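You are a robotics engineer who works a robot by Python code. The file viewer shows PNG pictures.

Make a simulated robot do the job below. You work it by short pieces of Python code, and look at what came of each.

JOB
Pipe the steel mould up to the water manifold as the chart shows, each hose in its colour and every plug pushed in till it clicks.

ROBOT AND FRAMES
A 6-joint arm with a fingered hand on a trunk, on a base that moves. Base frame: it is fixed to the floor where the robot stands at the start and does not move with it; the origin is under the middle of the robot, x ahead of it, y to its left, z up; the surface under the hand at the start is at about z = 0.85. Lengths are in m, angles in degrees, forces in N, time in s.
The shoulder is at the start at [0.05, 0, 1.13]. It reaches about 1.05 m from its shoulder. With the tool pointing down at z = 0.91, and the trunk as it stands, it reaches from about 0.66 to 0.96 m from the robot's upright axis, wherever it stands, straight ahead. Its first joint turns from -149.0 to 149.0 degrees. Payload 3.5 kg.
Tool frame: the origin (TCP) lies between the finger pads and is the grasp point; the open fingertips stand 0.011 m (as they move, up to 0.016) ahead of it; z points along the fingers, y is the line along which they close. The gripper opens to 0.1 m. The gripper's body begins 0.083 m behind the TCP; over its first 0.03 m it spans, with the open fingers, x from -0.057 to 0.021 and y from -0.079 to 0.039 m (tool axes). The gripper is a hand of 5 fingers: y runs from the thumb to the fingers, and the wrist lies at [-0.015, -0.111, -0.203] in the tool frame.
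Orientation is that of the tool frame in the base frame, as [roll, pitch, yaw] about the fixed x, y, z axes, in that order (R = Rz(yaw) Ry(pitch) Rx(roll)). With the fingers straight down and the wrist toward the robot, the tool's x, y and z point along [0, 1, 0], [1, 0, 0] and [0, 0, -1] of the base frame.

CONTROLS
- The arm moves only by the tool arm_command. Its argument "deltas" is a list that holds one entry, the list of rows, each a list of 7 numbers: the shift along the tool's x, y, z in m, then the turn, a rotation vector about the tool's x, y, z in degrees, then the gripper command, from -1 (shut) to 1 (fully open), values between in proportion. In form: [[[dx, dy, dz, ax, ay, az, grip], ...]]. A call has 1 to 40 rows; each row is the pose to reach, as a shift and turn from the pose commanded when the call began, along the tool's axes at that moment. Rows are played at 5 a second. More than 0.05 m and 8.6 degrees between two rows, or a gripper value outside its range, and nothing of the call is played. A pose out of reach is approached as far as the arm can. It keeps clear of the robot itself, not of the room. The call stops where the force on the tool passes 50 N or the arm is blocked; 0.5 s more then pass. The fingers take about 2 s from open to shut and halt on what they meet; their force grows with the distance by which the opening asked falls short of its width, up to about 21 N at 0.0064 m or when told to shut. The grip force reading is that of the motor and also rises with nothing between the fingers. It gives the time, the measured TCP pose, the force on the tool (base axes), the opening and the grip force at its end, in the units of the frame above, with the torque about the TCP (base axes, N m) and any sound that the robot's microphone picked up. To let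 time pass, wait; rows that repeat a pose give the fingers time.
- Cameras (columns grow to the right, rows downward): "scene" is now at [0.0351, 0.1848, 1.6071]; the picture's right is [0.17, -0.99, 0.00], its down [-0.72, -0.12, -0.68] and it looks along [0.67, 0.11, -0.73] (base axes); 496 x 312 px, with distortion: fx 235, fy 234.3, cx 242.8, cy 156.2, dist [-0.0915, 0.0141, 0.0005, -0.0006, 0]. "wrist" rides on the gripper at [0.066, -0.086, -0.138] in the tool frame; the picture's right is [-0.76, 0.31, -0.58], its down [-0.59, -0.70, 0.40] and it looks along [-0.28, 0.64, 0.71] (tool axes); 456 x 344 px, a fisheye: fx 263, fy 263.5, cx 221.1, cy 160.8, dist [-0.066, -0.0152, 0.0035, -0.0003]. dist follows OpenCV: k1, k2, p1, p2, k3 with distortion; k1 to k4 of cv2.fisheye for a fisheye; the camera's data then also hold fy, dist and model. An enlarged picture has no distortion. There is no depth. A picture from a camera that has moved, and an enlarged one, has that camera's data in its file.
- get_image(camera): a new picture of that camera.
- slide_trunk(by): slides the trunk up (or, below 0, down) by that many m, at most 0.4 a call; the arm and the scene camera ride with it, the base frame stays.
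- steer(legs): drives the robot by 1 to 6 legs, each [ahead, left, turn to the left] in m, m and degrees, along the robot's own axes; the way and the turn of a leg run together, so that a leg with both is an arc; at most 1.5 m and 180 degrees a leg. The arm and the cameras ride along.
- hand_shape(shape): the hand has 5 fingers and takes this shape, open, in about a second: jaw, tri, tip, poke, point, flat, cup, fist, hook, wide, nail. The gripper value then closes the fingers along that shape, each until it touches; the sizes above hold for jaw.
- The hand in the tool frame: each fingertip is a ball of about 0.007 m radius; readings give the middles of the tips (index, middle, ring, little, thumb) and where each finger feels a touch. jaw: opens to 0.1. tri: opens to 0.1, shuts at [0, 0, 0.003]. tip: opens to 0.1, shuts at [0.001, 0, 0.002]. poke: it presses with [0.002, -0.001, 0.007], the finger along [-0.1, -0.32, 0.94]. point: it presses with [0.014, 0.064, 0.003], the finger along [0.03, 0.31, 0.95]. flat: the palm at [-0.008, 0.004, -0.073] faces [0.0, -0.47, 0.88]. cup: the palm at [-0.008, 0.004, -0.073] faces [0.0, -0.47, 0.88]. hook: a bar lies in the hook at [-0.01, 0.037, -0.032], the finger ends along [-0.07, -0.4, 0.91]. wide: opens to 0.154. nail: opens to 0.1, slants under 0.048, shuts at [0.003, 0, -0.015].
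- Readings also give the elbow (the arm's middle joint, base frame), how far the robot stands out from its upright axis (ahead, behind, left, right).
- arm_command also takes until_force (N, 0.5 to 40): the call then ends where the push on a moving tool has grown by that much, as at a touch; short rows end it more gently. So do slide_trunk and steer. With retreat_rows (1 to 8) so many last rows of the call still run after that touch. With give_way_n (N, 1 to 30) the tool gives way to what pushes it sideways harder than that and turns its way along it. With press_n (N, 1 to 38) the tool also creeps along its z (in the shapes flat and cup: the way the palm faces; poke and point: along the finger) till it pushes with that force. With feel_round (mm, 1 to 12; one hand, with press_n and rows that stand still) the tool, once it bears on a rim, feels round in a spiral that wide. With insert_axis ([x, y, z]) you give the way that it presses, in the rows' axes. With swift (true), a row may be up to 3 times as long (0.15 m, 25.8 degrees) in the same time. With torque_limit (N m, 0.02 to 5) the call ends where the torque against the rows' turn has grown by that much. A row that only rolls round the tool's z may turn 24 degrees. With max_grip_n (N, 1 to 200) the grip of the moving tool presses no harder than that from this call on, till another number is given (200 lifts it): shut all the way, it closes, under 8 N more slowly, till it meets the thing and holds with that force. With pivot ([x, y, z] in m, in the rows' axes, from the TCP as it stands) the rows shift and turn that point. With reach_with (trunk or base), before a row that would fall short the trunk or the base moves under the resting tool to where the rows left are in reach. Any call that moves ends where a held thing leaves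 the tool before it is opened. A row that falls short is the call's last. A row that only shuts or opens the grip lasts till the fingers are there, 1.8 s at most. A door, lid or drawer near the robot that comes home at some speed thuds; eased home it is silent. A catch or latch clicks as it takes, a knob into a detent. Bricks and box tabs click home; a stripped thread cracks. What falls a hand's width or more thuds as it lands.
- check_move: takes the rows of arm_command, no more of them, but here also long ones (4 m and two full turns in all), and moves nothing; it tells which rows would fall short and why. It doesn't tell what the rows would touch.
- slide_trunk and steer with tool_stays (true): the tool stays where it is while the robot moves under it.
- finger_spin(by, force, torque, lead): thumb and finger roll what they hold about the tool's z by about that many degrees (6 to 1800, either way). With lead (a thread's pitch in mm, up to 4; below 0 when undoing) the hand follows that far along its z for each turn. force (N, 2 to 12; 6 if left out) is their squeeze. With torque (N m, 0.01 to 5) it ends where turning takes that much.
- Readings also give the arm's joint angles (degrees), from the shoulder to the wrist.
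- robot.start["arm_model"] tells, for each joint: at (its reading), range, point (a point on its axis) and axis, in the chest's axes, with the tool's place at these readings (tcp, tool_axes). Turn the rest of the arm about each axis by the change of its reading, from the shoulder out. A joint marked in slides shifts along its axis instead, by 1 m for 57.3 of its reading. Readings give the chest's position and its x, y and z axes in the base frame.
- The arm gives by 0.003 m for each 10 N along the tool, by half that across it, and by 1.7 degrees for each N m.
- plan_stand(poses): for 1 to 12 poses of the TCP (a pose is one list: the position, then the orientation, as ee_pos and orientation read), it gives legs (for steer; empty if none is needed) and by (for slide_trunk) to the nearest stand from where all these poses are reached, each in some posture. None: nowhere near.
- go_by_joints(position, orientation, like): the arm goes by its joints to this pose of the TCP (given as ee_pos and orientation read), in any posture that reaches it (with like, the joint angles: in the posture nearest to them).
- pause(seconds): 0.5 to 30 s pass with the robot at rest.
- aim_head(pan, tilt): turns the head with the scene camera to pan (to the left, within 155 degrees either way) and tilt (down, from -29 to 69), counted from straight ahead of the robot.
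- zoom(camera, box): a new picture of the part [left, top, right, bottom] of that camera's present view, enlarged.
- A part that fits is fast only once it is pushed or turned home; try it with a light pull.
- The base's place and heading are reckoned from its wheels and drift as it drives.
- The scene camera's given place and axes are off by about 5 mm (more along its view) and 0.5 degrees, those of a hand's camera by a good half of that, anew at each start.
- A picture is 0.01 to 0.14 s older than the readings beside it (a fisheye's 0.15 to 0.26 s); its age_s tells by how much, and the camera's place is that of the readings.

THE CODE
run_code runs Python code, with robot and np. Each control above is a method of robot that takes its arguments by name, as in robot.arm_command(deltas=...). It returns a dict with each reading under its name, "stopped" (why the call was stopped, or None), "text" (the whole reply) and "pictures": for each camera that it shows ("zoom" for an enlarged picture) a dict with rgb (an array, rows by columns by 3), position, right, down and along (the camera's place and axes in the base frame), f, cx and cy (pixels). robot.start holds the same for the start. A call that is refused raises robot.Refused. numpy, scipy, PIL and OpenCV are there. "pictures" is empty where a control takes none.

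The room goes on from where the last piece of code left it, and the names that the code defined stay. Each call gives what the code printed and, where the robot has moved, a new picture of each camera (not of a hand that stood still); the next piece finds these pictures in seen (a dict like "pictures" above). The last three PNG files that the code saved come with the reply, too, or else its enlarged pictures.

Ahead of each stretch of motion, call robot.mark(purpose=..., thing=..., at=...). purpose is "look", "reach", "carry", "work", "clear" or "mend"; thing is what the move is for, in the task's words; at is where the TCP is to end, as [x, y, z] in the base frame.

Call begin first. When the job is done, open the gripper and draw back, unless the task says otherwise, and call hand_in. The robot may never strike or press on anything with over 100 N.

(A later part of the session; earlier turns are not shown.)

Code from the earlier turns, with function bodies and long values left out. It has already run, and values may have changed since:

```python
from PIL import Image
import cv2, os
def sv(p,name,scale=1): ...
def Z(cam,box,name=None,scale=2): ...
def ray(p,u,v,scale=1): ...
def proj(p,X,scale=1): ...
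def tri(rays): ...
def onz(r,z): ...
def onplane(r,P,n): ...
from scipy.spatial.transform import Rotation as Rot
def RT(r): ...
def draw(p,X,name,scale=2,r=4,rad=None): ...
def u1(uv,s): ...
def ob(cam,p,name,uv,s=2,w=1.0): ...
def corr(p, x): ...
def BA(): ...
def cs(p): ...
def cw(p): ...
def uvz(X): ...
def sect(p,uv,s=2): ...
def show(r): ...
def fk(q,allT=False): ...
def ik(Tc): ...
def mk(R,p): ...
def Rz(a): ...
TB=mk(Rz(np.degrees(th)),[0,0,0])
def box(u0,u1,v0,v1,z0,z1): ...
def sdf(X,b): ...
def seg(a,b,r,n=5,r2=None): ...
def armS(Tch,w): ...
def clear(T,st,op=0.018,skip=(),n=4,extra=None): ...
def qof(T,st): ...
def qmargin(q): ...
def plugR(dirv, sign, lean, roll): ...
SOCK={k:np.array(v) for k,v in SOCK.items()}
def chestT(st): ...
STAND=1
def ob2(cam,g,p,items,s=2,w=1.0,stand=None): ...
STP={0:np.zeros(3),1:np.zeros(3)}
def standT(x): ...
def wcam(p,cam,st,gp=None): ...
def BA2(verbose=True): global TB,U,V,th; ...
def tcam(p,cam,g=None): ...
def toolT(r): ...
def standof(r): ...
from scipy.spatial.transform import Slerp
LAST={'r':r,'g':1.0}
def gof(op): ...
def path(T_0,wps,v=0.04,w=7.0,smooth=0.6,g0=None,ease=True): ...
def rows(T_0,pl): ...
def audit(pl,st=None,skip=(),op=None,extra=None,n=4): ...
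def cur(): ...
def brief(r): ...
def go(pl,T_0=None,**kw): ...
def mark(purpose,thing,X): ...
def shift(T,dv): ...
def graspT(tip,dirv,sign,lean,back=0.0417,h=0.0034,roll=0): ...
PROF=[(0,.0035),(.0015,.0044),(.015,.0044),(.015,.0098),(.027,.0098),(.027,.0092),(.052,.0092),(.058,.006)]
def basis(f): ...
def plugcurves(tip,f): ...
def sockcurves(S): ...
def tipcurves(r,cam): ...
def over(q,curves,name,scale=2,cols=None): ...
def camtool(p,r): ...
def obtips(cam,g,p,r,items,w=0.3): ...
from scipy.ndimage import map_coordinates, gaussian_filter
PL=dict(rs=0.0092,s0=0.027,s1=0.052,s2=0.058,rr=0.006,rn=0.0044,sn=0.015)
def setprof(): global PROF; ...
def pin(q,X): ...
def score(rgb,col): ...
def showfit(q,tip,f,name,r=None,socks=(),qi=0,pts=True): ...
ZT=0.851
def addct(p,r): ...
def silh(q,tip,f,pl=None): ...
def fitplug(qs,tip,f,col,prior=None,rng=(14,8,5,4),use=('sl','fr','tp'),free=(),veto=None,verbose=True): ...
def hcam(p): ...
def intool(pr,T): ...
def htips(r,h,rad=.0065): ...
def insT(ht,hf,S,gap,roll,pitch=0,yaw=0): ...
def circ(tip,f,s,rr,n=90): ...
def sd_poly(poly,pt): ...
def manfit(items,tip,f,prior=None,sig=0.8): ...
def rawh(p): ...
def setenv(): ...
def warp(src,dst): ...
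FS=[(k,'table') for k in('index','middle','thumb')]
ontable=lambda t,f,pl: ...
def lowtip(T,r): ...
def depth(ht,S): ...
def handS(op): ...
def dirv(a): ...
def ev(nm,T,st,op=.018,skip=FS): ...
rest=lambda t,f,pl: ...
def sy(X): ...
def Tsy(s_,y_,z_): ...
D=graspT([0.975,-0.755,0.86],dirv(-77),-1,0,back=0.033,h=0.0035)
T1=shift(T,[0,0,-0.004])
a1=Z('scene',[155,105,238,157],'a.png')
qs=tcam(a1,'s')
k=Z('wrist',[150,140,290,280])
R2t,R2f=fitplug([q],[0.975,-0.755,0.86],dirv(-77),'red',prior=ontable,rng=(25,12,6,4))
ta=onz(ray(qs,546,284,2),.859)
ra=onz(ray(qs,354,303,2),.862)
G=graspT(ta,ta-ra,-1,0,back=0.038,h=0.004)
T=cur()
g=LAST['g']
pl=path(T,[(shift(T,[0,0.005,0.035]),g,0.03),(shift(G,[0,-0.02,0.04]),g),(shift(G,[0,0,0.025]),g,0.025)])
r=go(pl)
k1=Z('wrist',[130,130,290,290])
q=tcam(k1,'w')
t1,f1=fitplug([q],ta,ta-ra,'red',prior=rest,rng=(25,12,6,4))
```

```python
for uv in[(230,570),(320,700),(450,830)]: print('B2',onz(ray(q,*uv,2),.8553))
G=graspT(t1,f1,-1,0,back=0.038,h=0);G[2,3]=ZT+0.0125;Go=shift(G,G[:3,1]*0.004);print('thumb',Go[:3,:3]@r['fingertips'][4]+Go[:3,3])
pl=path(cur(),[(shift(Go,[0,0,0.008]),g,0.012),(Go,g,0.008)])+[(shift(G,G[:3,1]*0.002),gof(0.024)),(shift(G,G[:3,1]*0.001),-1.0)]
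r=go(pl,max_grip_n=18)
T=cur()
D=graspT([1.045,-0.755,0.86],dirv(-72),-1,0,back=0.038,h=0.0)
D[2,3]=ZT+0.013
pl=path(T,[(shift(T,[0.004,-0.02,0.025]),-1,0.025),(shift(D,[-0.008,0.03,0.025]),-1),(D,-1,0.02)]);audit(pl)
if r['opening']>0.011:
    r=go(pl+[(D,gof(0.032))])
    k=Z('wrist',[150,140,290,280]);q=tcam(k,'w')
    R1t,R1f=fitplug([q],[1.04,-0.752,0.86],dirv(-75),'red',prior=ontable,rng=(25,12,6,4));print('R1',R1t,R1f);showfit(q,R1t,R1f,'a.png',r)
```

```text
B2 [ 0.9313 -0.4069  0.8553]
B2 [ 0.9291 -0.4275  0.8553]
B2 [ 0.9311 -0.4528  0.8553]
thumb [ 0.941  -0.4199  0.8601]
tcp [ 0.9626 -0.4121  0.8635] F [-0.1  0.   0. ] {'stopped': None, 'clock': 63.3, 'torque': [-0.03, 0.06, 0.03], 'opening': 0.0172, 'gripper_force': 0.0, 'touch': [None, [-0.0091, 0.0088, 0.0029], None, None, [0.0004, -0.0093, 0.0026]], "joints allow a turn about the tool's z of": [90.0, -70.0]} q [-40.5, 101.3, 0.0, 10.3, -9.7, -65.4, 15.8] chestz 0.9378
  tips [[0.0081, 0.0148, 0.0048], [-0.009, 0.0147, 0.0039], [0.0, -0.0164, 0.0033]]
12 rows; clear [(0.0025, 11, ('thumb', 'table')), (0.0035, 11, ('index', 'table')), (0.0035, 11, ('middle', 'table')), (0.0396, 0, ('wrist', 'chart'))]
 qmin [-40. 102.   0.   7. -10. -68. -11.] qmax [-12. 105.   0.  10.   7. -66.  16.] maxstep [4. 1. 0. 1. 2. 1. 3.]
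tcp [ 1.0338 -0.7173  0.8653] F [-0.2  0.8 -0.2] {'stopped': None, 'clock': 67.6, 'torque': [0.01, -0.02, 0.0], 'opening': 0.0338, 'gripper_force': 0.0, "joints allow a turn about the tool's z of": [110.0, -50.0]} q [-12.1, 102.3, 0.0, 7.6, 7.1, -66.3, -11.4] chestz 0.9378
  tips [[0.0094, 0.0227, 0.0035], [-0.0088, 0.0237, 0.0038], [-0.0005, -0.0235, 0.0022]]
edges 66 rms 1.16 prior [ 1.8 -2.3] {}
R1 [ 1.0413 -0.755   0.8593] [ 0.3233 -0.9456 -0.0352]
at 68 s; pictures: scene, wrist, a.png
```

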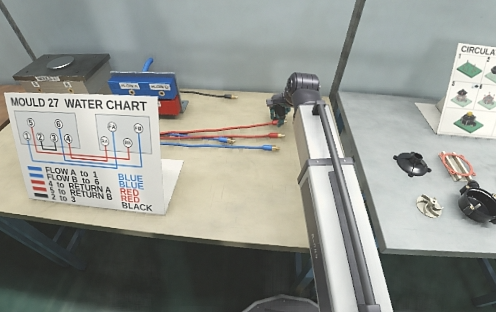

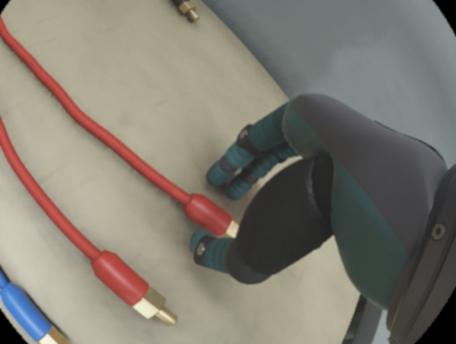

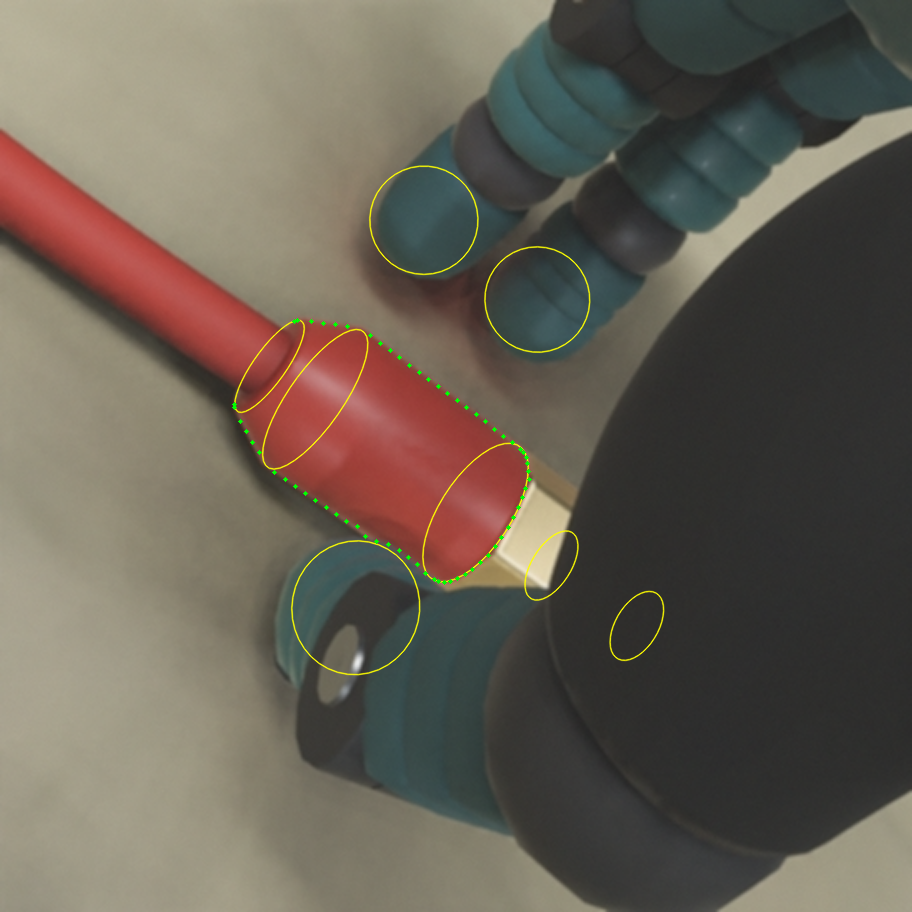

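```python
for st in[(0.29,0.2,-4.3,1.214),(0.29,0.28,-4.3,1.214),(0.29,0.36,-4.3,1.214),(0.29,0.28,-4.3,1.08)]:
    print(st)
    for rl in(-8,0,8):
        for b_ in(.05,.025): ev(f'RA {rl} {b_}',mk(plugR([1,0,0],1,6,rl),SOCK['RA']-[b_,0,0]),st,skip=[(k,'man') for k in('index',)])
for st in[(0.33,-0.50,-4.3,1.214),(0.33,-0.42,-4.3,1.214),(0.30,-0.55,-4.3,1.214)]:
    print(st);ev('R1rev',graspT(R1t,R1f,1,5,.040,.003,roll=1),st,.034)
```

```text
(0.29, 0.2, -4.3, 1.214)
    RA -8 0.05 [ 16.  78.  10. -46. -62.  87.] m 39.9 [(-0.0109, 'cam', 'mould'), (-0.0003, 'boom', 'chart')]
    RA -8 0.025 [ 16.  78.  11. -46. -63.  88.] m 40.0 [(-0.0109, 'cam', 'mould'), (0.0039, 'boom', 'chart')]
    RA 0 0.05 [ 19.  80.  10. -36. -63.  81.] m 41.6 [(-0.0058, 'boom', 'chart'), (0.0141, 'cam', 'mould')]
    RA 0 0.025 [ 18.  80.  11. -36. -64.  81.] m 38.2 [(-0.0064, 'boom', 'chart'), (0.0141, 'cam', 'mould')]
    RA 8 0.05 [ 21.  81.  11. -26. -65.  75.] m 42.0 [(-0.0049, 'boom', 'chart'), (0.0317, 'middle', 'table')]
    RA 8 0.025 [ 20.  81.  12. -26. -66.  76.] m 35.6 [(-0.0055, 'boom', 'chart'), (0.0148, 'palm', 'man')]
(0.29, 0.28, -4.3, 1.214)
    RA -8 0.05 [ 23.  78.  12. -44. -58.  82.] m 37.4 [(-0.0109, 'cam', 'mould'), (0.0145, 'boom', 'chart')]
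    RA -8 0.025 [ 22.  79.  13. -44. -59.  82.] m 31.2 [(-0.0109, 'cam', 'mould'), (0.0148, 'palm', 'man')]
    RA 0 0.05 [ 25.  80.  12. -34. -60.  75.] m 34.8 [(-0.0016, 'boom', 'chart'), (0.0141, 'cam', 'mould')]
    RA 0 0.025 [ 24.  80.  13. -34. -61.  76.] m 28.6 [(0.0059, 'boom', 'chart'), (0.0141, 'cam', 'mould')]
    RA 8 0.05 [ 27.  81.  13. -25. -63.  69.] m 31.3 [(-0.0037, 'boom', 'chart'), (0.0317, 'middle', 'table')]
    RA 8 0.025 [ 26.  82.  14. -25. -64.  70.] m 25.2 [(-0.0061, 'boom', 'chart'), (0.0148, 'palm', 'man')]
(0.29, 0.36, -4.3, 1.214)
    RA -8 0.05 [ 29.  79.  14. -42. -55.  76.] m 26.2 [(-0.0109, 'cam', 'mould'), (0.028, 'boom', 'chart')]
    RA -8 0.025 [ 28.  79.  15. -42. -56.  77.] m 20.2 [(-0.0109, 'cam', 'mould'), (0.0148, 'palm', 'man')]
    RA 0 0.05 [ 30.  81.  14. -32. -58.  69.] m 22.8 [(0.0101, 'boom', 'chart'), (0.0141, 'cam', 'mould')]
    RA 0 0.025 [ 29.  81.  16. -32. -58.  70.] m 17.0 [(0.0141, 'cam', 'mould'), (0.0148, 'palm', 'man')]
    RA 8 0.05 [ 32.  82.  15. -23. -62.  63.] m 18.6 [(-0.006, 'boom', 'chart'), (0.0317, 'middle', 'table')]
    RA 8 0.025 [ 31.  82.  16. -23. -62.  64.] m 12.9 [(0.0022, 'boom', 'chart'), (0.0148, 'palm', 'man')]
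(0.29, 0.28, -4.3, 1.08)
    RA -8 0.05 [ 23.  90.  11. -40. -66.  73.] m 41.4 [(-0.0109, 'cam', 'mould'), (0.0136, 'boom', 'chart')]
    RA -8 0.025 [ 22.  90.  12. -40. -67.  74.] m 35.0 [(-0.0109, 'cam', 'mould'), (0.0148, 'palm', 'man')]
    RA 0 0.05 [ 25.  91.  11. -31. -70.  68.] m 37.7 [(-0.0019, 'boom', 'chart'), (0.0141, 'cam', 'mould')]
    RA 0 0.025 [ 24.  91.  13. -31. -70.  69.] m 31.4 [(0.0056, 'boom', 'chart'), (0.0141, 'cam', 'mould')]
    RA 8 0.05 [ 27.  92.  12. -23. -73.  64.] m 33.4 [(-0.0062, 'boom', 'chart'), (0.0317, 'middle', 'table')]
    RA 8 0.025 [ 26.  92.  14. -23. -74.  65.] m 27.2 [(-0.0063, 'boom', 'chart'), (0.0148, 'palm', 'man')]
(0.33, -0.5, -4.3, 1.214)
    R1rev [   7.   79.   17.  -22. -108.  150.] m 7.1 [(0.0355, 'ring', 'table'), (0.0467, 'little', 'table')]
(0.33, -0.42, -4.3, 1.214)
    R1rev [  13.   79.   18.  -25. -106.  145.] m 6.9 [(0.0355, 'ring', 'table'), (0.0467, 'little', 'table')]
(0.3, -0.55, -4.3, 1.214)
    R1rev [   3.   79.   18.  -20. -110.  154.] m 5.3 [(0.0355, 'ring', 'table'), (0.0467, 'little', 'table')]
at 68 s; pictures: none, as the robot has not moved
```

```python
out=[]
for sv_ in(.38,.42,.45):
    st=(0.295,sv_,-4.3,1.214)
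    for rl in(-4,-2,0,2,4):
        for ln in(3,6,9):
            o=[];m=99
            for b_ in(.048,.025):
                T=mk(plugR([1,0,0],1,ln,rl),SOCK['RA']-[b_,0,0]);o+=clear(T,st,n=1,skip=[(k,'man') for k in('index','thumb','palm')]);m=min(m,qmargin(qof(T,st)))
            out.append((min(o),sv_,rl,ln,round(m,1)))
out.sort(key=lambda a:-a[0][0])
for o in out[:12]: print(o)
```

```text
((0.0195, 'fore', 'man'), 0.45, 2, 6, np.float64(1.8))
((0.0181, 'boom', 'chart'), 0.45, 4, 6, np.float64(0.7))
((0.0175, 'boom', 'chart'), 0.42, 2, 6, np.float64(7.2))
((0.0157, 'cam', 'mould'), 0.45, 0, 9, np.float64(5.1))
((0.0154, 'boom', 'chart'), 0.42, 0, 9, np.float64(10.5))
((0.0154, 'boom', 'chart'), 0.45, 2, 9, np.float64(4.0))
((0.0141, 'cam', 'mould'), 0.38, 0, 6, np.float64(14.9))
((0.0141, 'cam', 'mould'), 0.42, 0, 6, np.float64(8.2))
((0.0141, 'cam', 'mould'), 0.45, 0, 6, np.float64(3.0))
((0.0137, 'fore', 'man'), 0.38, 2, 3, np.float64(11.6))
((0.0137, 'fore', 'man'), 0.42, 2, 3, np.float64(4.9))
((0.0137, 'fore', 'man'), 0.42, 4, 3, np.float64(3.8))
at 68 s; pictures: none, as the robot has not moved
```

```python
def drive(u_,v_,**kw):
    r=LAST['r'];x,y,h=r['robot x, y, heading'];tg=TB@np.array([u_,v_,0,1.]);dl=Rz(-h)@(tg[:3]-[x,y,0]);print('drive',dl)
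    r=robot.steer(legs=[[float(dl[0]),float(dl[1]),0]],**kw);LAST['r']=r;brief(r);return r
def newstand():
    global STAND
    STP[STAND+1]=STP[STAND].copy();STAND+=1
G=graspT(R1t,R1f,1,5,.040,.003,roll=1)
mark('reach','red hose, right plug',G[:3,3])
r=robot.slide_trunk(by=0.275);LAST['r']=r;brief(r)
r=drive(0.325,-0.49);newstand()
print(standof(r))
b1=Z('scene',[130,85,270,175],'a.png')
```

```text
tcp [ 1.0344 -0.7198  1.1393] F [-0.4 -0.2 -0.1] {'stopped': None, 'clock': 71.7, 'torque': [-0.01, 0.01, -0.01], 'opening': 0.0338, 'gripper_force': 0.0} q [-12.1, 102.1, 0.0, 7.5, 7.2, -66.1, -11.5] chestz 1.2136
  tips [[0.0094, 0.0227, 0.0035], [-0.0088, 0.0237, 0.0038], [-0.0005, -0.0235, 0.0022]]
drive [0.0067 0.3559 0.    ]
tcp [ 1.0649 -0.3722  1.1411] F [ 0.2 -0.1 -0.4] {'stopped': None, 'clock': 74.1, 'torque': [0.02, -0.04, -0.02], 'opening': 0.0338, 'gripper_force': 0.0} q [-12.0, 102.2, 0.0, 7.5, 7.2, -66.2, -11.5] chestz 1.2138
  tips [[0.0094, 0.0227, 0.0035], [-0.0088, 0.0237, 0.0038], [-0.0005, -0.0235, 0.0022]]
(np.float64(0.32393683871078266), np.float64(-0.4977188682842858), np.float64(-4.31431739101916), np.float64(1.2138000000000002))
at 74 s; pictures: scene, wrist, a.png
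```

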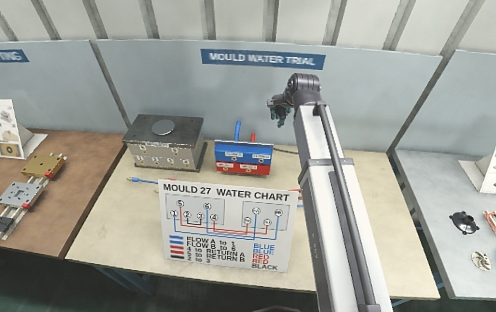

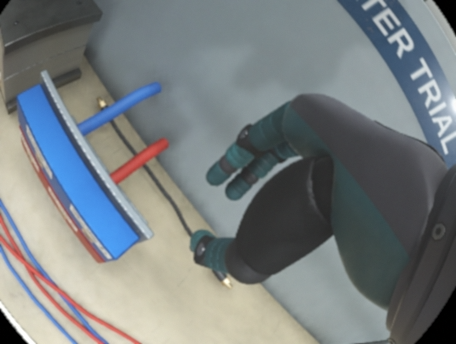

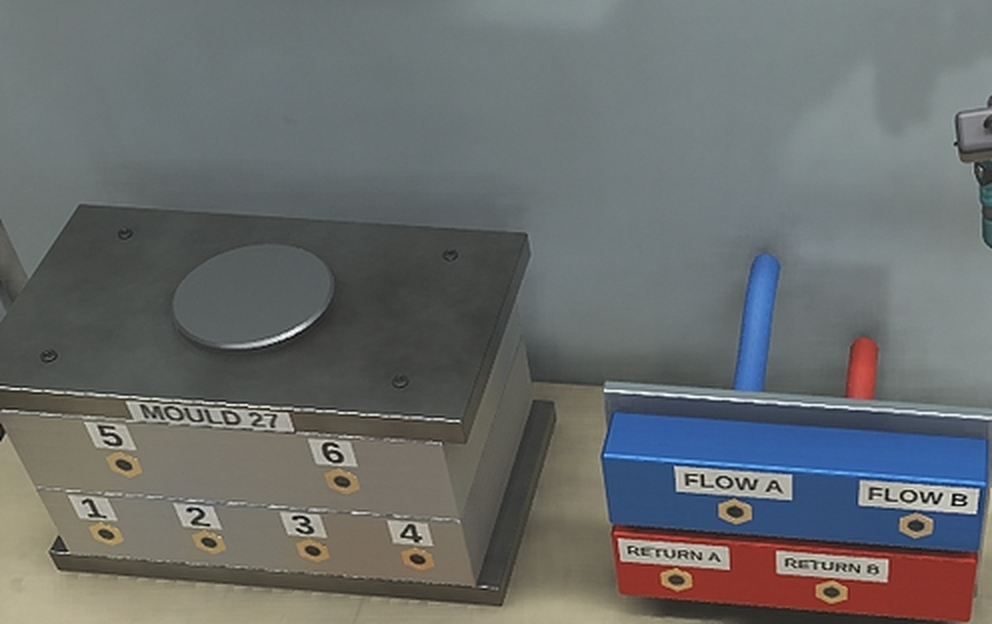

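```python
from scipy import ndimage as ndi
def findsock(p,uv,rad):
    """centre of the dark mouth near uv (scale 1); rad = expected mouth radius in px"""
    im=p['rgb'].astype(float);H_,W_=im.shape[:2];w=int(rad*4+10)
    x0,y0=int(max(0,uv[0]-w)),int(max(0,uv[1]-w));sub=im[y0:int(min(H_,uv[1]+w)),x0:int(min(W_,uv[0]+w))]
    if min(sub.shape[:2])<8: return None
    L=gaussian_filter(sub[...,0]*.5+sub[...,1]*.5,.6);br=gaussian_filter(np.minimum(sub[...,0],sub[...,1]*1.5)-sub[...,2]*1.0,.6)
    ring=(br>35)&(L>np.percentile(L[br>35],20) if (br>35).sum()>10 else True)
    sc=gaussian_filter(np.clip(br,0,70)*(L>70),rad*1.3)-gaussian_filter(np.clip(br,0,70)*(L>70),rad*.4)+0.5*(gaussian_filter(L,rad*1.3)-gaussian_filter(L,rad*.4))
    cy_,cx_=np.unravel_index(np.argmax(sc),sc.shape)
    yy,xx=np.mgrid[:L.shape[0],:L.shape[1]]
    for it in range(3):
        d_=np.hypot(xx-cx_,yy-cy_);lo=np.median(L[d_<max(1.5,rad*.4)]);hi=np.percentile(L[(d_>rad*1.05)&(d_<rad*1.6)],60)
        wgt=np.clip(((hi+lo)/2-L)/((hi-lo)*.4)+.5,0,1);lab,n=ndi.label(wgt>0.02);m=(lab==lab[int(round(cy_)),int(round(cx_))])&(d_<rad*1.45)
        wgt*=m
        if wgt.sum()<2: return None
        cx_,cy_=(wgt*xx).sum()/wgt.sum(),(wgt*yy).sum()/wgt.sum()
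    return np.array([cx_+x0,cy_+y0]),wgt.sum()/(np.pi*rad**2),hi-lo
GN=[10]
def locate(keys,cam='scene',half=20,w=1.0,save='a.png',add=True,g=None):
    if g is None: GN[0]+=1;g=GN[0]
    c_=cam[0];full=robot.get_image(camera=cam)['pictures'][cam];qf=tcam(full,c_);tiles=[]
    Hh,Ww=full['rgb'].shape[:2]
    for k in keys:
        uv=proj(qf,SOCK[k])[0]
        if not(3<uv[0]<Ww-3 and 3<uv[1]<Hh-3): print(k,'out');continue
        bx=[max(0,uv[0]-half*2),max(0,uv[1]-half*1.3),min(Ww,uv[0]+half*2),min(Hh,uv[1]+half*1.3)] if cam=='scene' else [max(0,uv[0]-38),max(0,uv[1]-38),min(Ww,uv[0]+38),min(Hh,uv[1]+38)]
        p=Z(cam,[int(b_) for b_ in bx]);q=tcam(p,c_);u0=pin(q,SOCK[k])[0];rad=.0047*q['f']/((SOCK[k]-q['position'])@q['along'])
        o=findsock(p,u0,rad)
        if o is None: print(k,'none');continue
        print(k,(o[0]-u0).round(1),round(o[1],2),round(o[2]),end='; ')
        if add and o[2]>25 and .3<o[1]<1.6: ob2(c_,g,p,{k:o[0]},s=1,w=w*min(1,1400/p['f']))
        M=np.array([[100/rad/5,0,100-o[0][0]*100/rad/5],[0,100/rad/5,100-o[0][1]*100/rad/5]]);t=cv2.warpAffine(p['rgb'],M,(200,200),flags=cv2.INTER_CUBIC);cv2.drawMarker(t,(100,100),(0,255,0),0,14,1);cv2.putText(t,k,(3,15),0,.5,(255,255,0));tiles.append(t)
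    print()
    if tiles and save:
        while len(tiles)%5: tiles.append(np.zeros_like(tiles[0]))
        Image.fromarray(np.vstack([np.hstack(tiles[i:i+5]) for i in range(0,len(tiles),5)])).save(save)
    return g
locate(list(SOCK))
names=BA2();setenv();print(standof(r))
T=cur();g=LAST['g']
H=shift(G,[0,0,0.03])
Rm=Slerp([0,1],Rot.from_matrix([T[:3,:3],H[:3,:3]]))(0.5).as_matrix();print(Rm[:,0])
pl=path(T,[(mk(Rm,[1.02,-0.60,1.0]),g),(shift(H,[0,0,.03]),g),(H,g,.02)],w=8.0);audit(pl)
print(robot.check_move(deltas=[rows(T,pl)])['text'])
```

```text
1 [11.3 -2.2] 0.73 93; 2 [11.4 -1.9] 0.72 90; 3 [10.5 -2. ] 0.73 86; 4 [10.4 -1.4] 0.74 88; 5 [11.7 -1.9] 0.76 89; 6 [10.9 -1.5] 0.76 84; RA [10.5 -0.5] 0.77 94; RB [10.5 -0.8] 0.78 96; FA [11.  -0.8] 0.8 100; FB [11.4 -0.3] 0.79 94; 
cost 37.2 412 scene [-0.5503 -0.3343 -0.2017] [-0.0004 -0.002   0.0211] wrist [-0.0611 -0.3406 -0.2717] [-0.0011  0.0021  0.0067] stand [-0.0002 -0.0083  0.0076] th 4.297638044352234
big []
(np.float64(0.3235257537489719), np.float64(-0.49297439066494814), np.float64(-4.095096639788595), np.float64(1.2137999999999998))
[0.9452 0.3225 0.0514]
26 rows; clear [(0.0306, 25, ('middle', 'table')), (0.0312, 25, ('thumb', 'table')), (0.0322, 25, ('index', 'table')), (0.0503, 13, ('boom', 'chart'))]
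 qmin [ -12.   81.    0.    5.  -39. -111.   -9.] qmax [  8. 102.   0.  17.   6. -62. 149.] maxstep [1. 1. 0. 1. 5. 4. 9.]
every row is in reach
fingertips at the last pose, as now bent (base frame): [[1.057, -0.654, 0.889], [1.05, -0.637, 0.886], [1.078, -0.605, 0.93], [1.074, -0.596, 0.937], [1.097, -0.627, 0.889]]
at 74 s; pictures: scene, wrist, a.png
```

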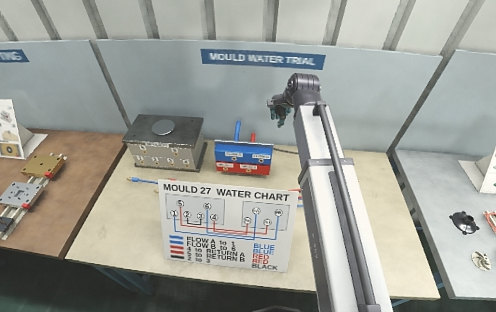

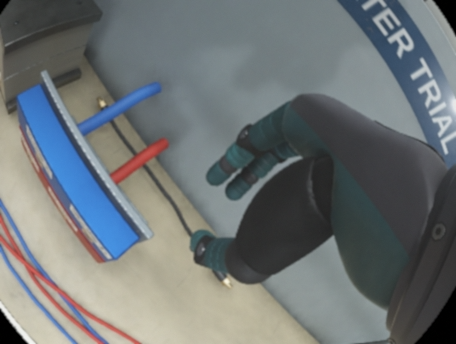

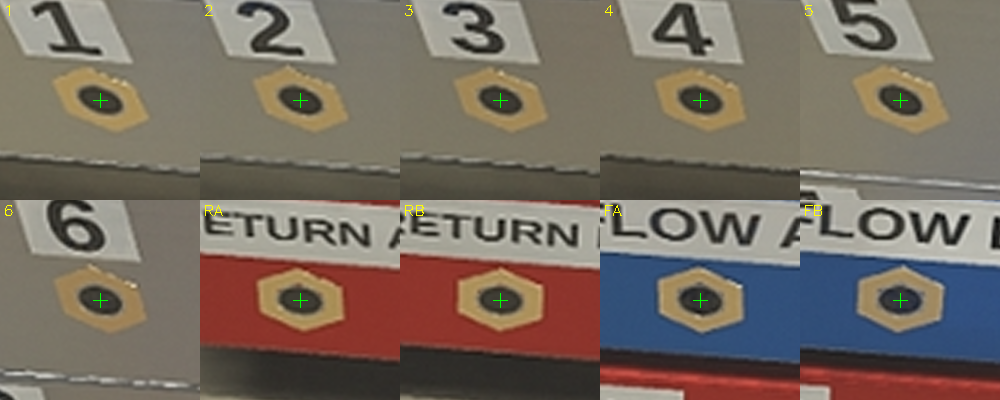

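```python
r=go(pl)
k1=Z('wrist',[130,130,290,290]);addct(k1,r);q=tcam(k1,'w')
t1,f1=fitplug([q],R1t,R1f,'red',prior=rest,rng=(30,15,6,4));print(t1,f1)
showfit(q,t1,f1,'a.png',r)
```

```text
tcp [ 1.0293 -0.715   0.8915] F [ 0.7 -0.7  0.3] {'stopped': None, 'clock': 80.2, 'torque': [-0.01, 0.0, -0.02], 'opening': 0.0338, 'gripper_force': 0.1, "joints allow a turn about the tool's z of": [20.0, -310.0]} q [7.5, 81.0, 0.0, 16.7, -22.5, -109.8, 148.9] chestz 1.2138
  tips [[0.0094, 0.0227, 0.0035], [-0.0088, 0.0237, 0.0038], [-0.0005, -0.0235, 0.0022]]
edges 54 rms 1.37 prior [-0.3  0.7] {}
[ 1.0408 -0.757   0.86  ] [ 0.3017 -0.9534 -0.0002]
at 80 s; pictures: scene, wrist, a.png
```

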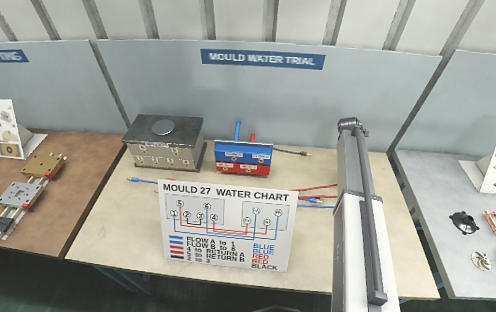

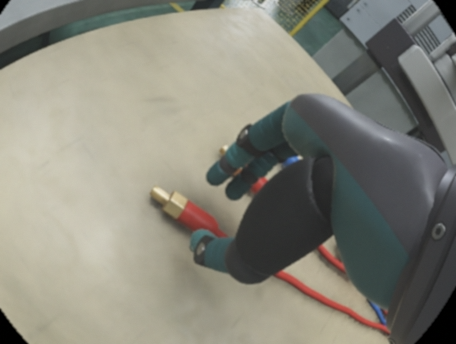

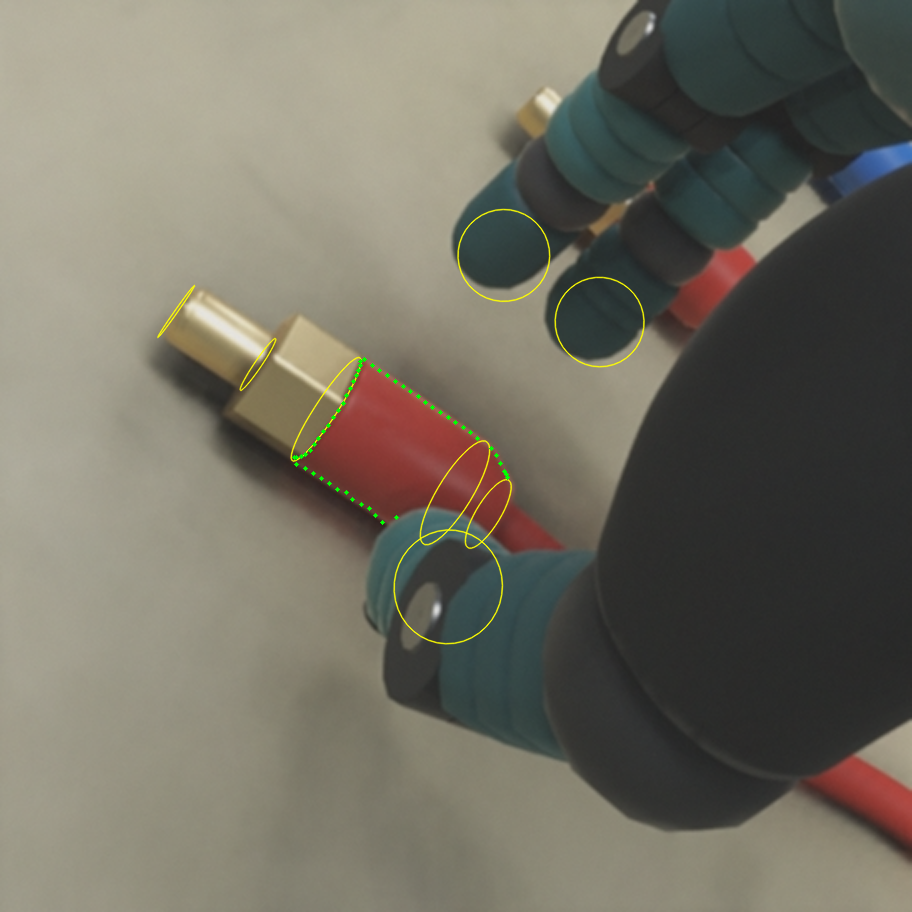

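```python
def grab(t1,f1,sign=1,lean=5,back=0.0395,roll=0,h=0.0125,force=18,yoff=0.0,yawoff=0):
    g=LAST['g'];G=graspT(t1,Rz(yawoff)@(f1*[1,1,0]),sign,lean,back=0,h=0,roll=roll);G[:3,3]=t1-f1*back;G[2,3]=ZT+h
    Go=shift(G,G[:3,1]*yoff)
    pl=path(cur(),[(shift(Go,[0,0,0.008]),g,0.014),(Go,g,0.008)])
    if yoff: pl+=[(G,gof(0.024))]
    pl+=[(G,-1.0)];audit(pl,skip=FS,n=3)
    return go(pl,max_grip_n=force)
r=grab(t1,f1,roll=1)
k3=Z('wrist',[160,150,250,240],'a.png')
```

```text
6 rows; clear [(0.0367, 4, ('ring', 'table')), (0.0479, 4, ('little', 'table')), (0.0623, 3, ('wrist', 'wall'))]
 qmin [   7.   79.    0.   17.  -22. -110.  149.] qmax [   8.   81.    0.   17.  -22. -108.  151.] maxstep [0. 1. 0. 0. 0. 0. 1.]
tcp [ 1.0287 -0.72    0.8632] F [0.  0.5 2.7] {'stopped': None, 'clock': 82.7, 'torque': [-0.01, 0.06, -0.02], 'opening': 0.0196, 'gripper_force': 0.0, 'touch': [None, [-0.0118, 0.0144, 0.0104], None, None, None], "joints allow a turn about the tool's z of": [20.0, -310.0]} q [7.9, 79.0, 0.0, 17.1, -21.7, -108.3, 150.7] chestz 1.2138
  tips [[0.0093, 0.0173, 0.0027], [-0.0088, 0.0138, 0.0043], [-0.0004, -0.018, 0.0028]]
at 83 s; pictures: scene, wrist, a.png
```

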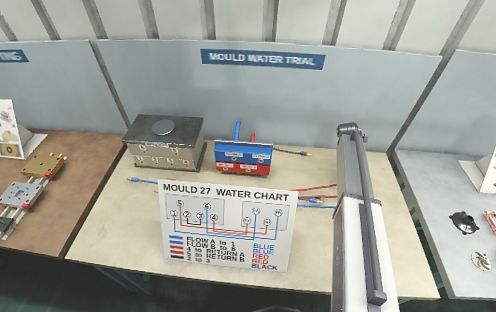

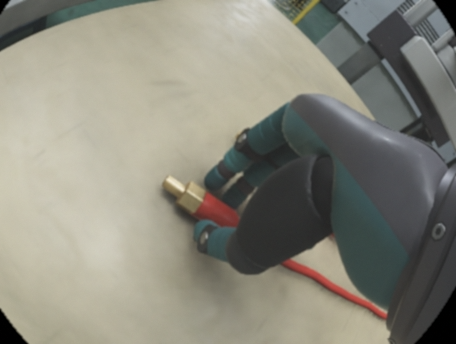

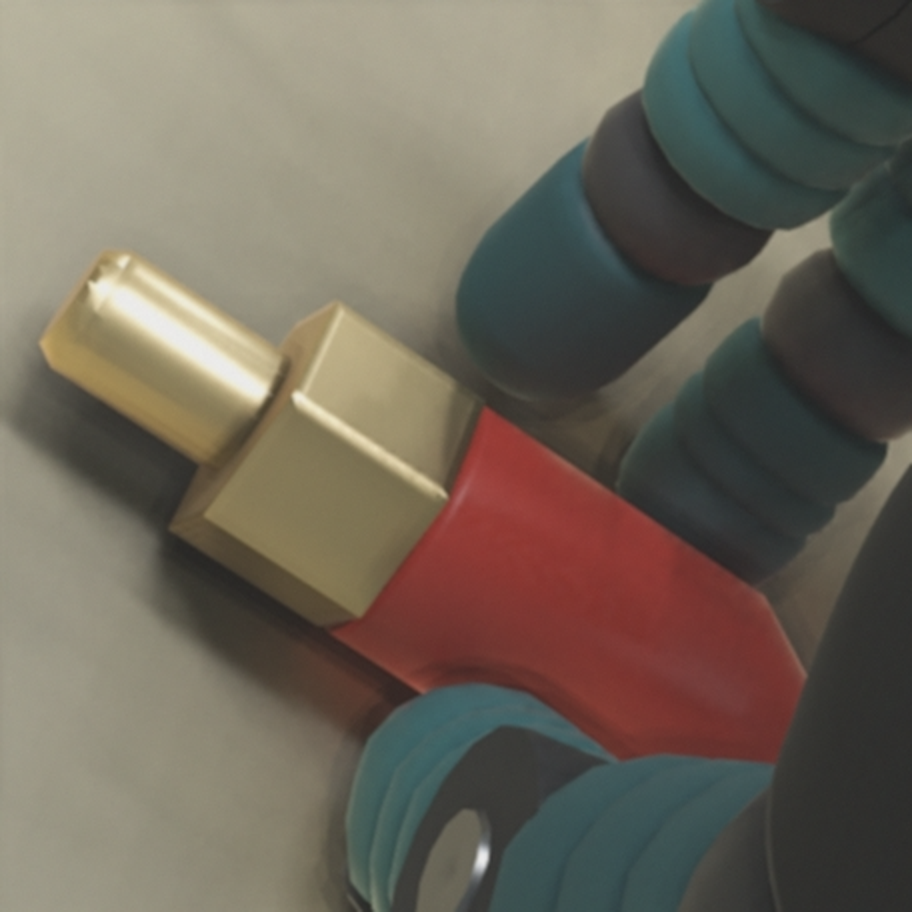

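```python
T=LAST['cmd'];T1=shift(T,[0,0,0.001])
r=go([(T1,-1),(T1,-1),(T1,-1),(T1,-1)],T_0=T)
k3=Z('wrist',[160,150,250,240],'a.png')
```

```text
tcp [ 1.0294 -0.7194  0.8629] F [-0.1  0.6  0.7] {'stopped': None, 'clock': 84.0, 'mean force': [-0.05, 0.34, 0.11], 'torque': [-0.01, -0.02, 0.01], 'opening': 0.012, 'gripper_force': 17.7, 'touch': [[0.0079, 0.0076, 0.0032], [-0.0091, 0.0081, 0.0031], None, None, [-0.0009, -0.0101, 0.0027]], "joints allow a turn about the tool's z of": [20.0, -310.0]} q [7.9, 79.0, 0.0, 17.1, -21.8, -108.3, 150.7] chestz 1.2138
  tips [[0.0073, 0.0127, 0.003], [-0.0087, 0.012, 0.0034], [0.0002, -0.0147, 0.0017]]
at 84 s; pictures: scene, wrist, a.png
```

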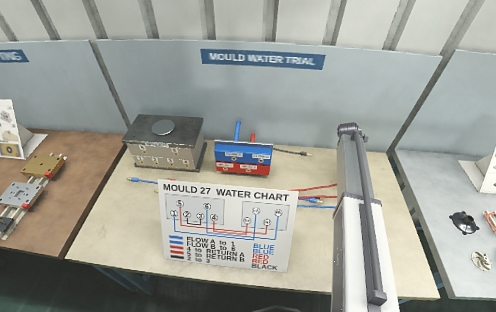

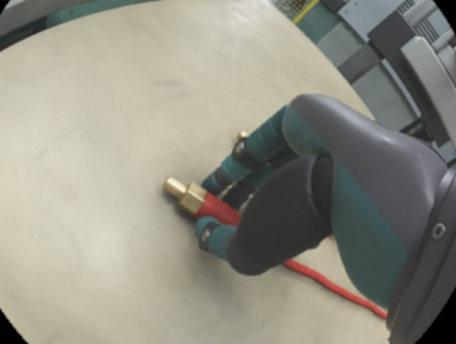

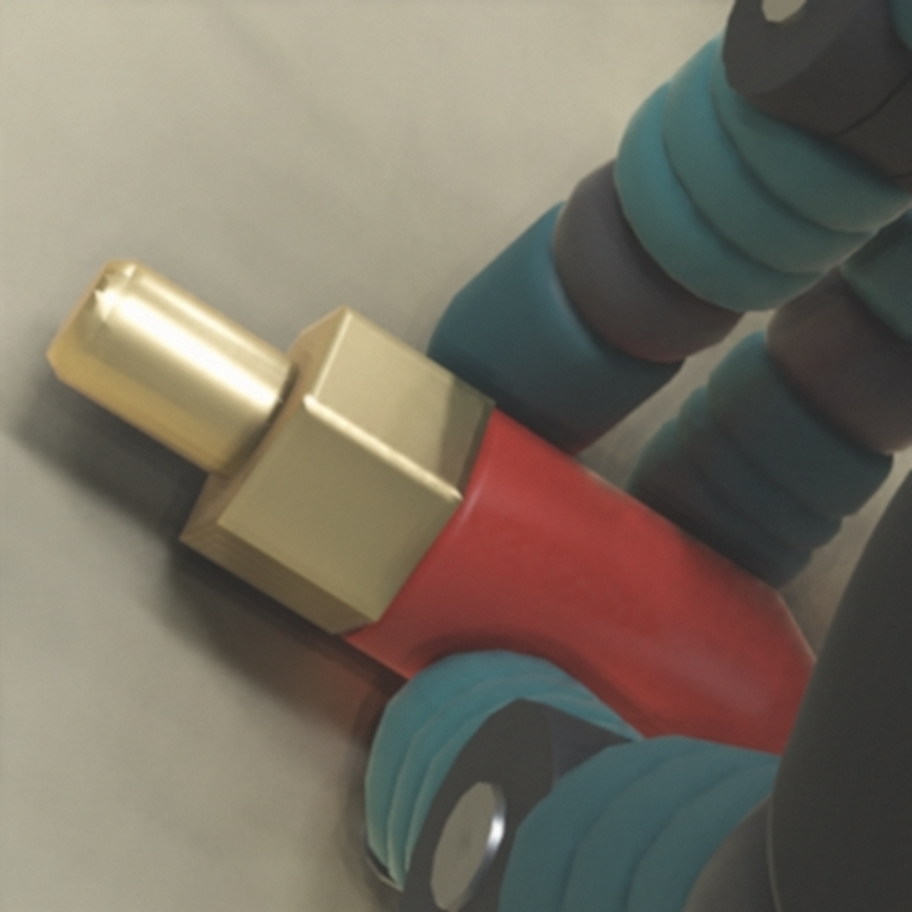

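```python
h=hcam(k3);T=cur();Ti=np.linalg.inv(T)
VETO=[(395,670),(450,635),(540,635),(650,720),(800,740),(830,640),(912,640),(912,912),(350,912)]
ht,hf=fitplug([h],Ti[:3,:3]@t1+Ti[:3,3],Ti[:3,:3]@f1,'red',prior=intool(ontable,T),rng=(25,12,6,4),veto=VETO);print(ht,hf,ht-hf*.04)
def axis_sr(q,uv,t,f):
    o,d_=ray(q,*uv,2);n=np.cross(d_,f);n/=np.linalg.norm(n);A=np.c_[d_,f,n];x=np.linalg.solve(A,t-o);return round(x[1],4),round(-x[2],4)
for nm,uv in dict(n1=(135,262),n2=(285,355),n3=(62,378),n4=(205,470),c1=(112,260),c2=(47,355),hexA=(345,308),hexB=(180,540),hexC=(495,403),hexD=(335,633),cyl=(778,590)).items(): print(nm,axis_sr(h,uv,ht,hf))
showfit(h,ht,hf,'a.png')
```

```text
edges 42 rms 1.66 prior [3.2 0.2] {}
[ 0.0395 -0.0019  0.0054] [ 0.9963 -0.0031  0.086 ] [-0.0003 -0.0018  0.002 ]
n1 (np.float64(0.0031), np.float64(0.0042))
n2 (np.float64(0.0144), np.float64(0.0044))
n3 (np.float64(0.0034), np.float64(-0.0042))
n4 (np.float64(0.0141), np.float64(-0.0044))
c1 (np.float64(0.0019), np.float64(0.0036))
c2 (np.float64(0.0018), np.float64(-0.0035))
hexA (np.float64(0.0159), np.float64(0.009))
hexB (np.float64(0.0151), np.float64(-0.0089))
hexC (np.float64(0.0277), np.float64(0.0091))
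hexD (np.float64(0.0268), np.float64(-0.0087))
cyl (np.float64(0.0512), np.float64(0.0089))
at 84 s; pictures: a.png
```

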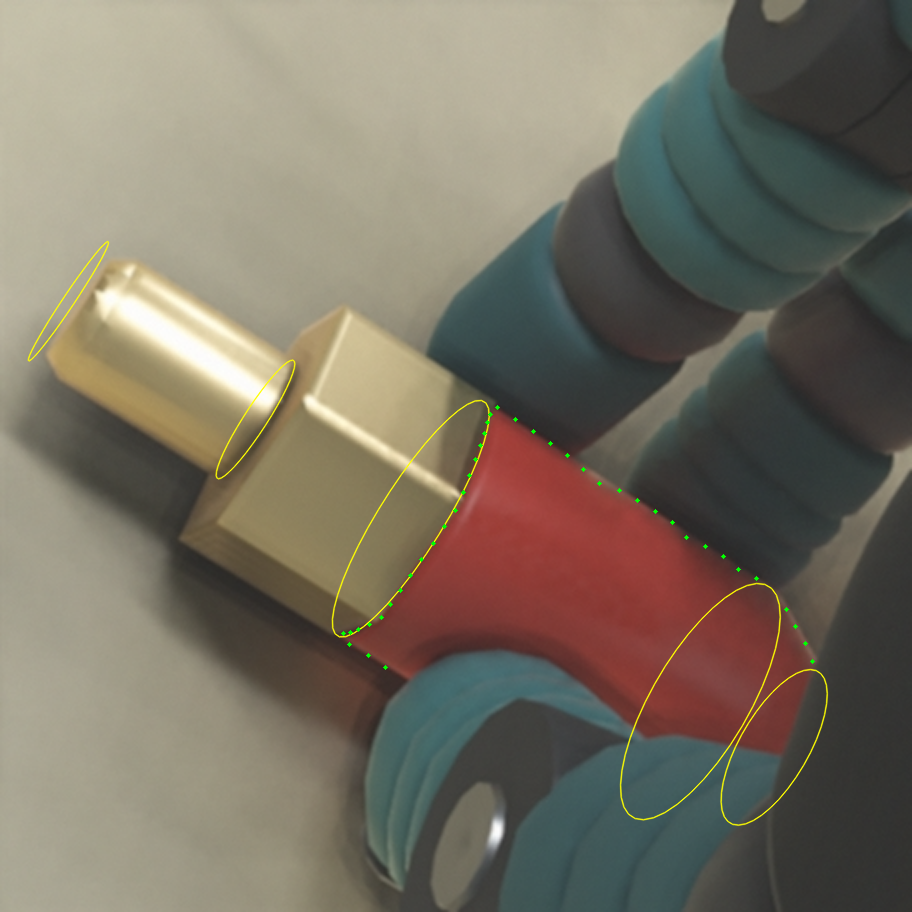

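```python
PL.update(sn=0.0135,s0=0.0252,s1=0.0487,s2=0.055,rn=0.0043)
def setprof():
    global PROF
    PROF=[(0,.0035),(.0013,PL['rn']),(PL['sn'],PL['rn']),(PL['s0'],PL['rs']),(PL['s1'],PL['rs']),(PL['s2'],PL['rr'])]
setprof();ht=ht-hf*0.0018;R2t=R2t-R2f*0.0018
T=cur()
C1=mk(plugR(dirv(-18),1,5,2),[0.958,-0.60,0.985])
pl=path(T,[(shift(T,[-0.003,0.008,0.04]),-1,0.025),(C1,-1)]);audit(pl,skip=FS)
mark('carry','red hose plug to RETURN A',SOCK['RA']-[.025,0,0])
r=go(pl)
k4=Z('wrist',[160,150,250,240]);h=hcam(k4);over(h,plugcurves(ht,hf),'a.png')
st=standof(r)
for dv_ in(0,.2,.4): print(clear(shift(C1,[0,dv_,0]),(st[0],st[1]+dv_,st[2],st[3]),n=2))
for sv_ in(-.1,.1,.3,.42): TT=shift(C1,[0,.4,0]);s_=(0.3,sv_,st[2],st[3]);print(clear(TT,s_,n=2),qof(TT,s_).round(0))
```

```text
12 rows; clear [(0.0417, 0, ('ring', 'table')), (0.046, 11, ('boom', 'chart')), (0.0529, 0, ('little', 'table')), (0.0624, 0, ('wrist', 'wall'))]
 qmin [  -5.   79.    0.    6.  -35. -110.  110.] qmax [  8.  88.   0.  17. -22. -95. 151.] maxstep [2. 1. 0. 1. 2. 2. 5.]
tcp [ 0.9579 -0.5999  0.9864] F [ 1.  -0.4 -0.7] {'stopped': None, 'clock': 86.9, 'torque': [-0.01, -0.01, 0.0], 'opening': 0.0117, 'gripper_force': 17.9, 'touch': [[0.0088, 0.0078, 0.0028], [-0.0087, 0.008, 0.0037], None, None, [-0.0003, -0.0101, 0.0022]], "joints allow a turn about the tool's z of": [40.0, -60.0]} q [-4.6, 87.7, 0.0, 6.1, -34.6, -95.0, 109.5] chestz 1.2138
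  tips [[0.0079, 0.0119, 0.0033], [-0.0087, 0.012, 0.0034], [0.0002, -0.0147, 0.0017]]
[(0.046, 'boom', 'chart'), (0.1232, 'middle', 'table')]
[(0.0379, 'boom', 'chart'), (0.0469, 'thumb', 'man')]
[(0.0379, 'boom', 'chart'), (0.046, 'thumb', 'man')]
[(0.0377, 'boom', 'chart'), (0.046, 'thumb', 'man')] [ -5.  88.   0.   7. -35. -95. 110.]
[(0.0373, 'boom', 'chart'), (0.046, 'thumb', 'man')] [ 13.  88.   0.   9. -35. -85.  95.]
[(0.037, 'boom', 'chart'), (0.046, 'thumb', 'man')] [ 28.  88.   0.  14. -34. -76.  82.]
[(0.0406, 'boom', 'chart'), (0.046, 'thumb', 'man')] [ 36.  88.   0.  18. -32. -72.  76.]
at 87 s; pictures: scene, wrist, a.png
```

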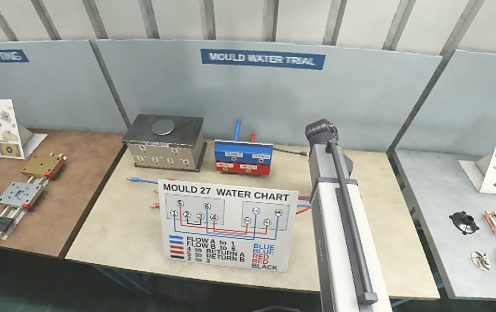

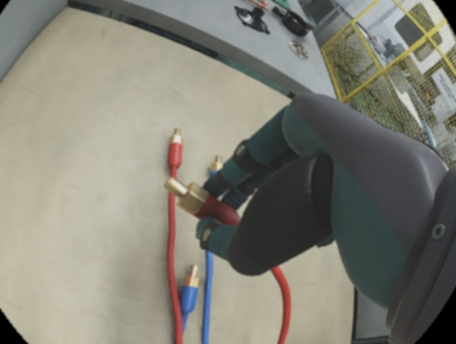

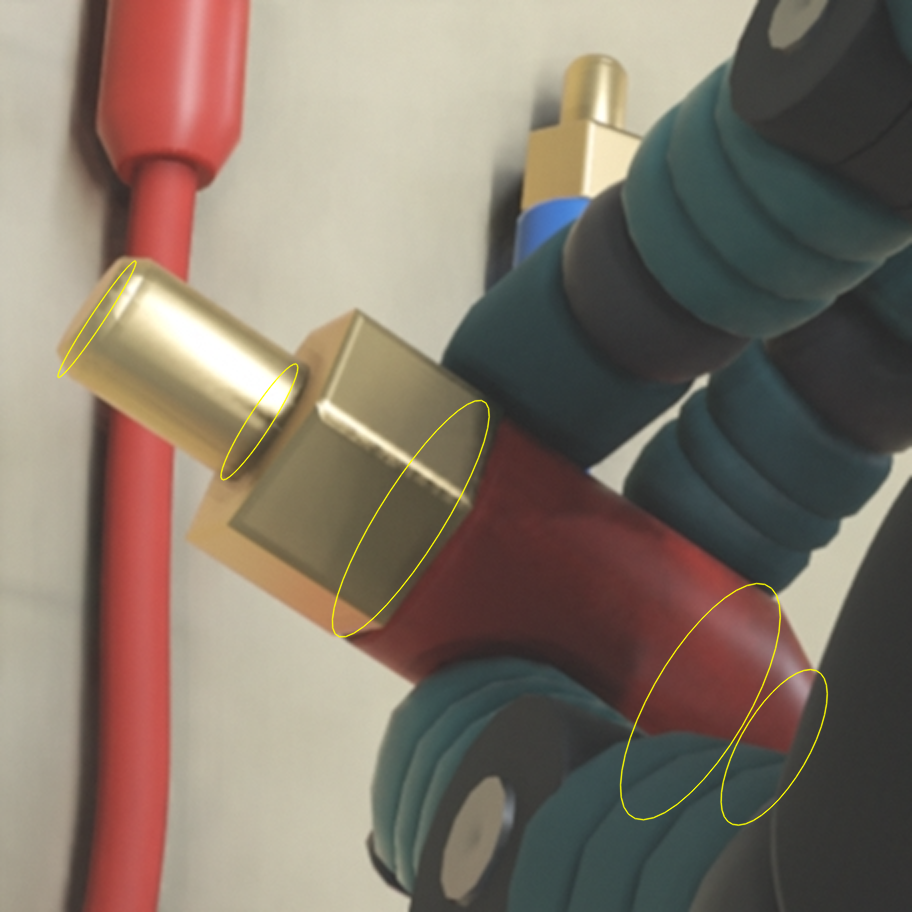

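```python
st=standof(r)
r=drive(st[0]-0.004,st[1]+0.425)
if not r['stopped']:
    r=drive(0.293,0.42,tool_stays=True)
newstand()
r=robot.aim_head(pan=-32,tilt=48);LAST['r']=r;print(standof(r))
k4=Z('wrist',[160,150,250,240]);h=hcam(k4);over(h,plugcurves(ht,hf),'a.png')
```

```text
drive [-0.03    0.4233  0.    ]
tcp [ 0.9568 -0.1744  0.9868] F [-0.6  0.2 -0.1] {'stopped': None, 'clock': 90.1, 'torque': [0.01, -0.02, 0.01], 'opening': 0.0132, 'gripper_force': 18.3, 'touch': [[0.0094, 0.0068, 0.0024], [-0.0101, 0.0083, 0.0032], None, None, [-0.0003, -0.0105, 0.0023]]} q [-4.6, 87.7, 0.0, 6.1, -34.6, -95.0, 109.5] chestz 1.2151
  tips [[0.0091, 0.0124, 0.0034], [-0.0096, 0.0133, 0.0025], [-0.0016, -0.0153, 0.0015]]
drive [-0.067   0.4827  0.    ]
tcp [ 0.9507 -0.1893  0.9868] F [ 0.   0.3 -0.1] {'stopped': None, 'clock': 100.4, 'torque': [0.01, 0.02, 0.01], 'opening': 0.0105, 'gripper_force': 17.3, 'touch': [[0.0093, 0.0064, 0.0039], [-0.0091, 0.0075, 0.0032], None, None, [0.0005, -0.0107, 0.002]]} q [33.8, 88.3, 0.0, 17.4, -32.7, -73.7, 77.3] chestz 1.213
  tips [[0.0082, 0.0106, 0.003], [-0.0091, 0.0116, 0.003], [-0.0004, -0.0157, 0.0032]]
(np.float64(0.289941960090377), np.float64(0.4100351933392841), np.float64(-4.536311687708725), np.float64(1.2129999999999999))
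at 102 s; pictures: scene, wrist, a.png
```

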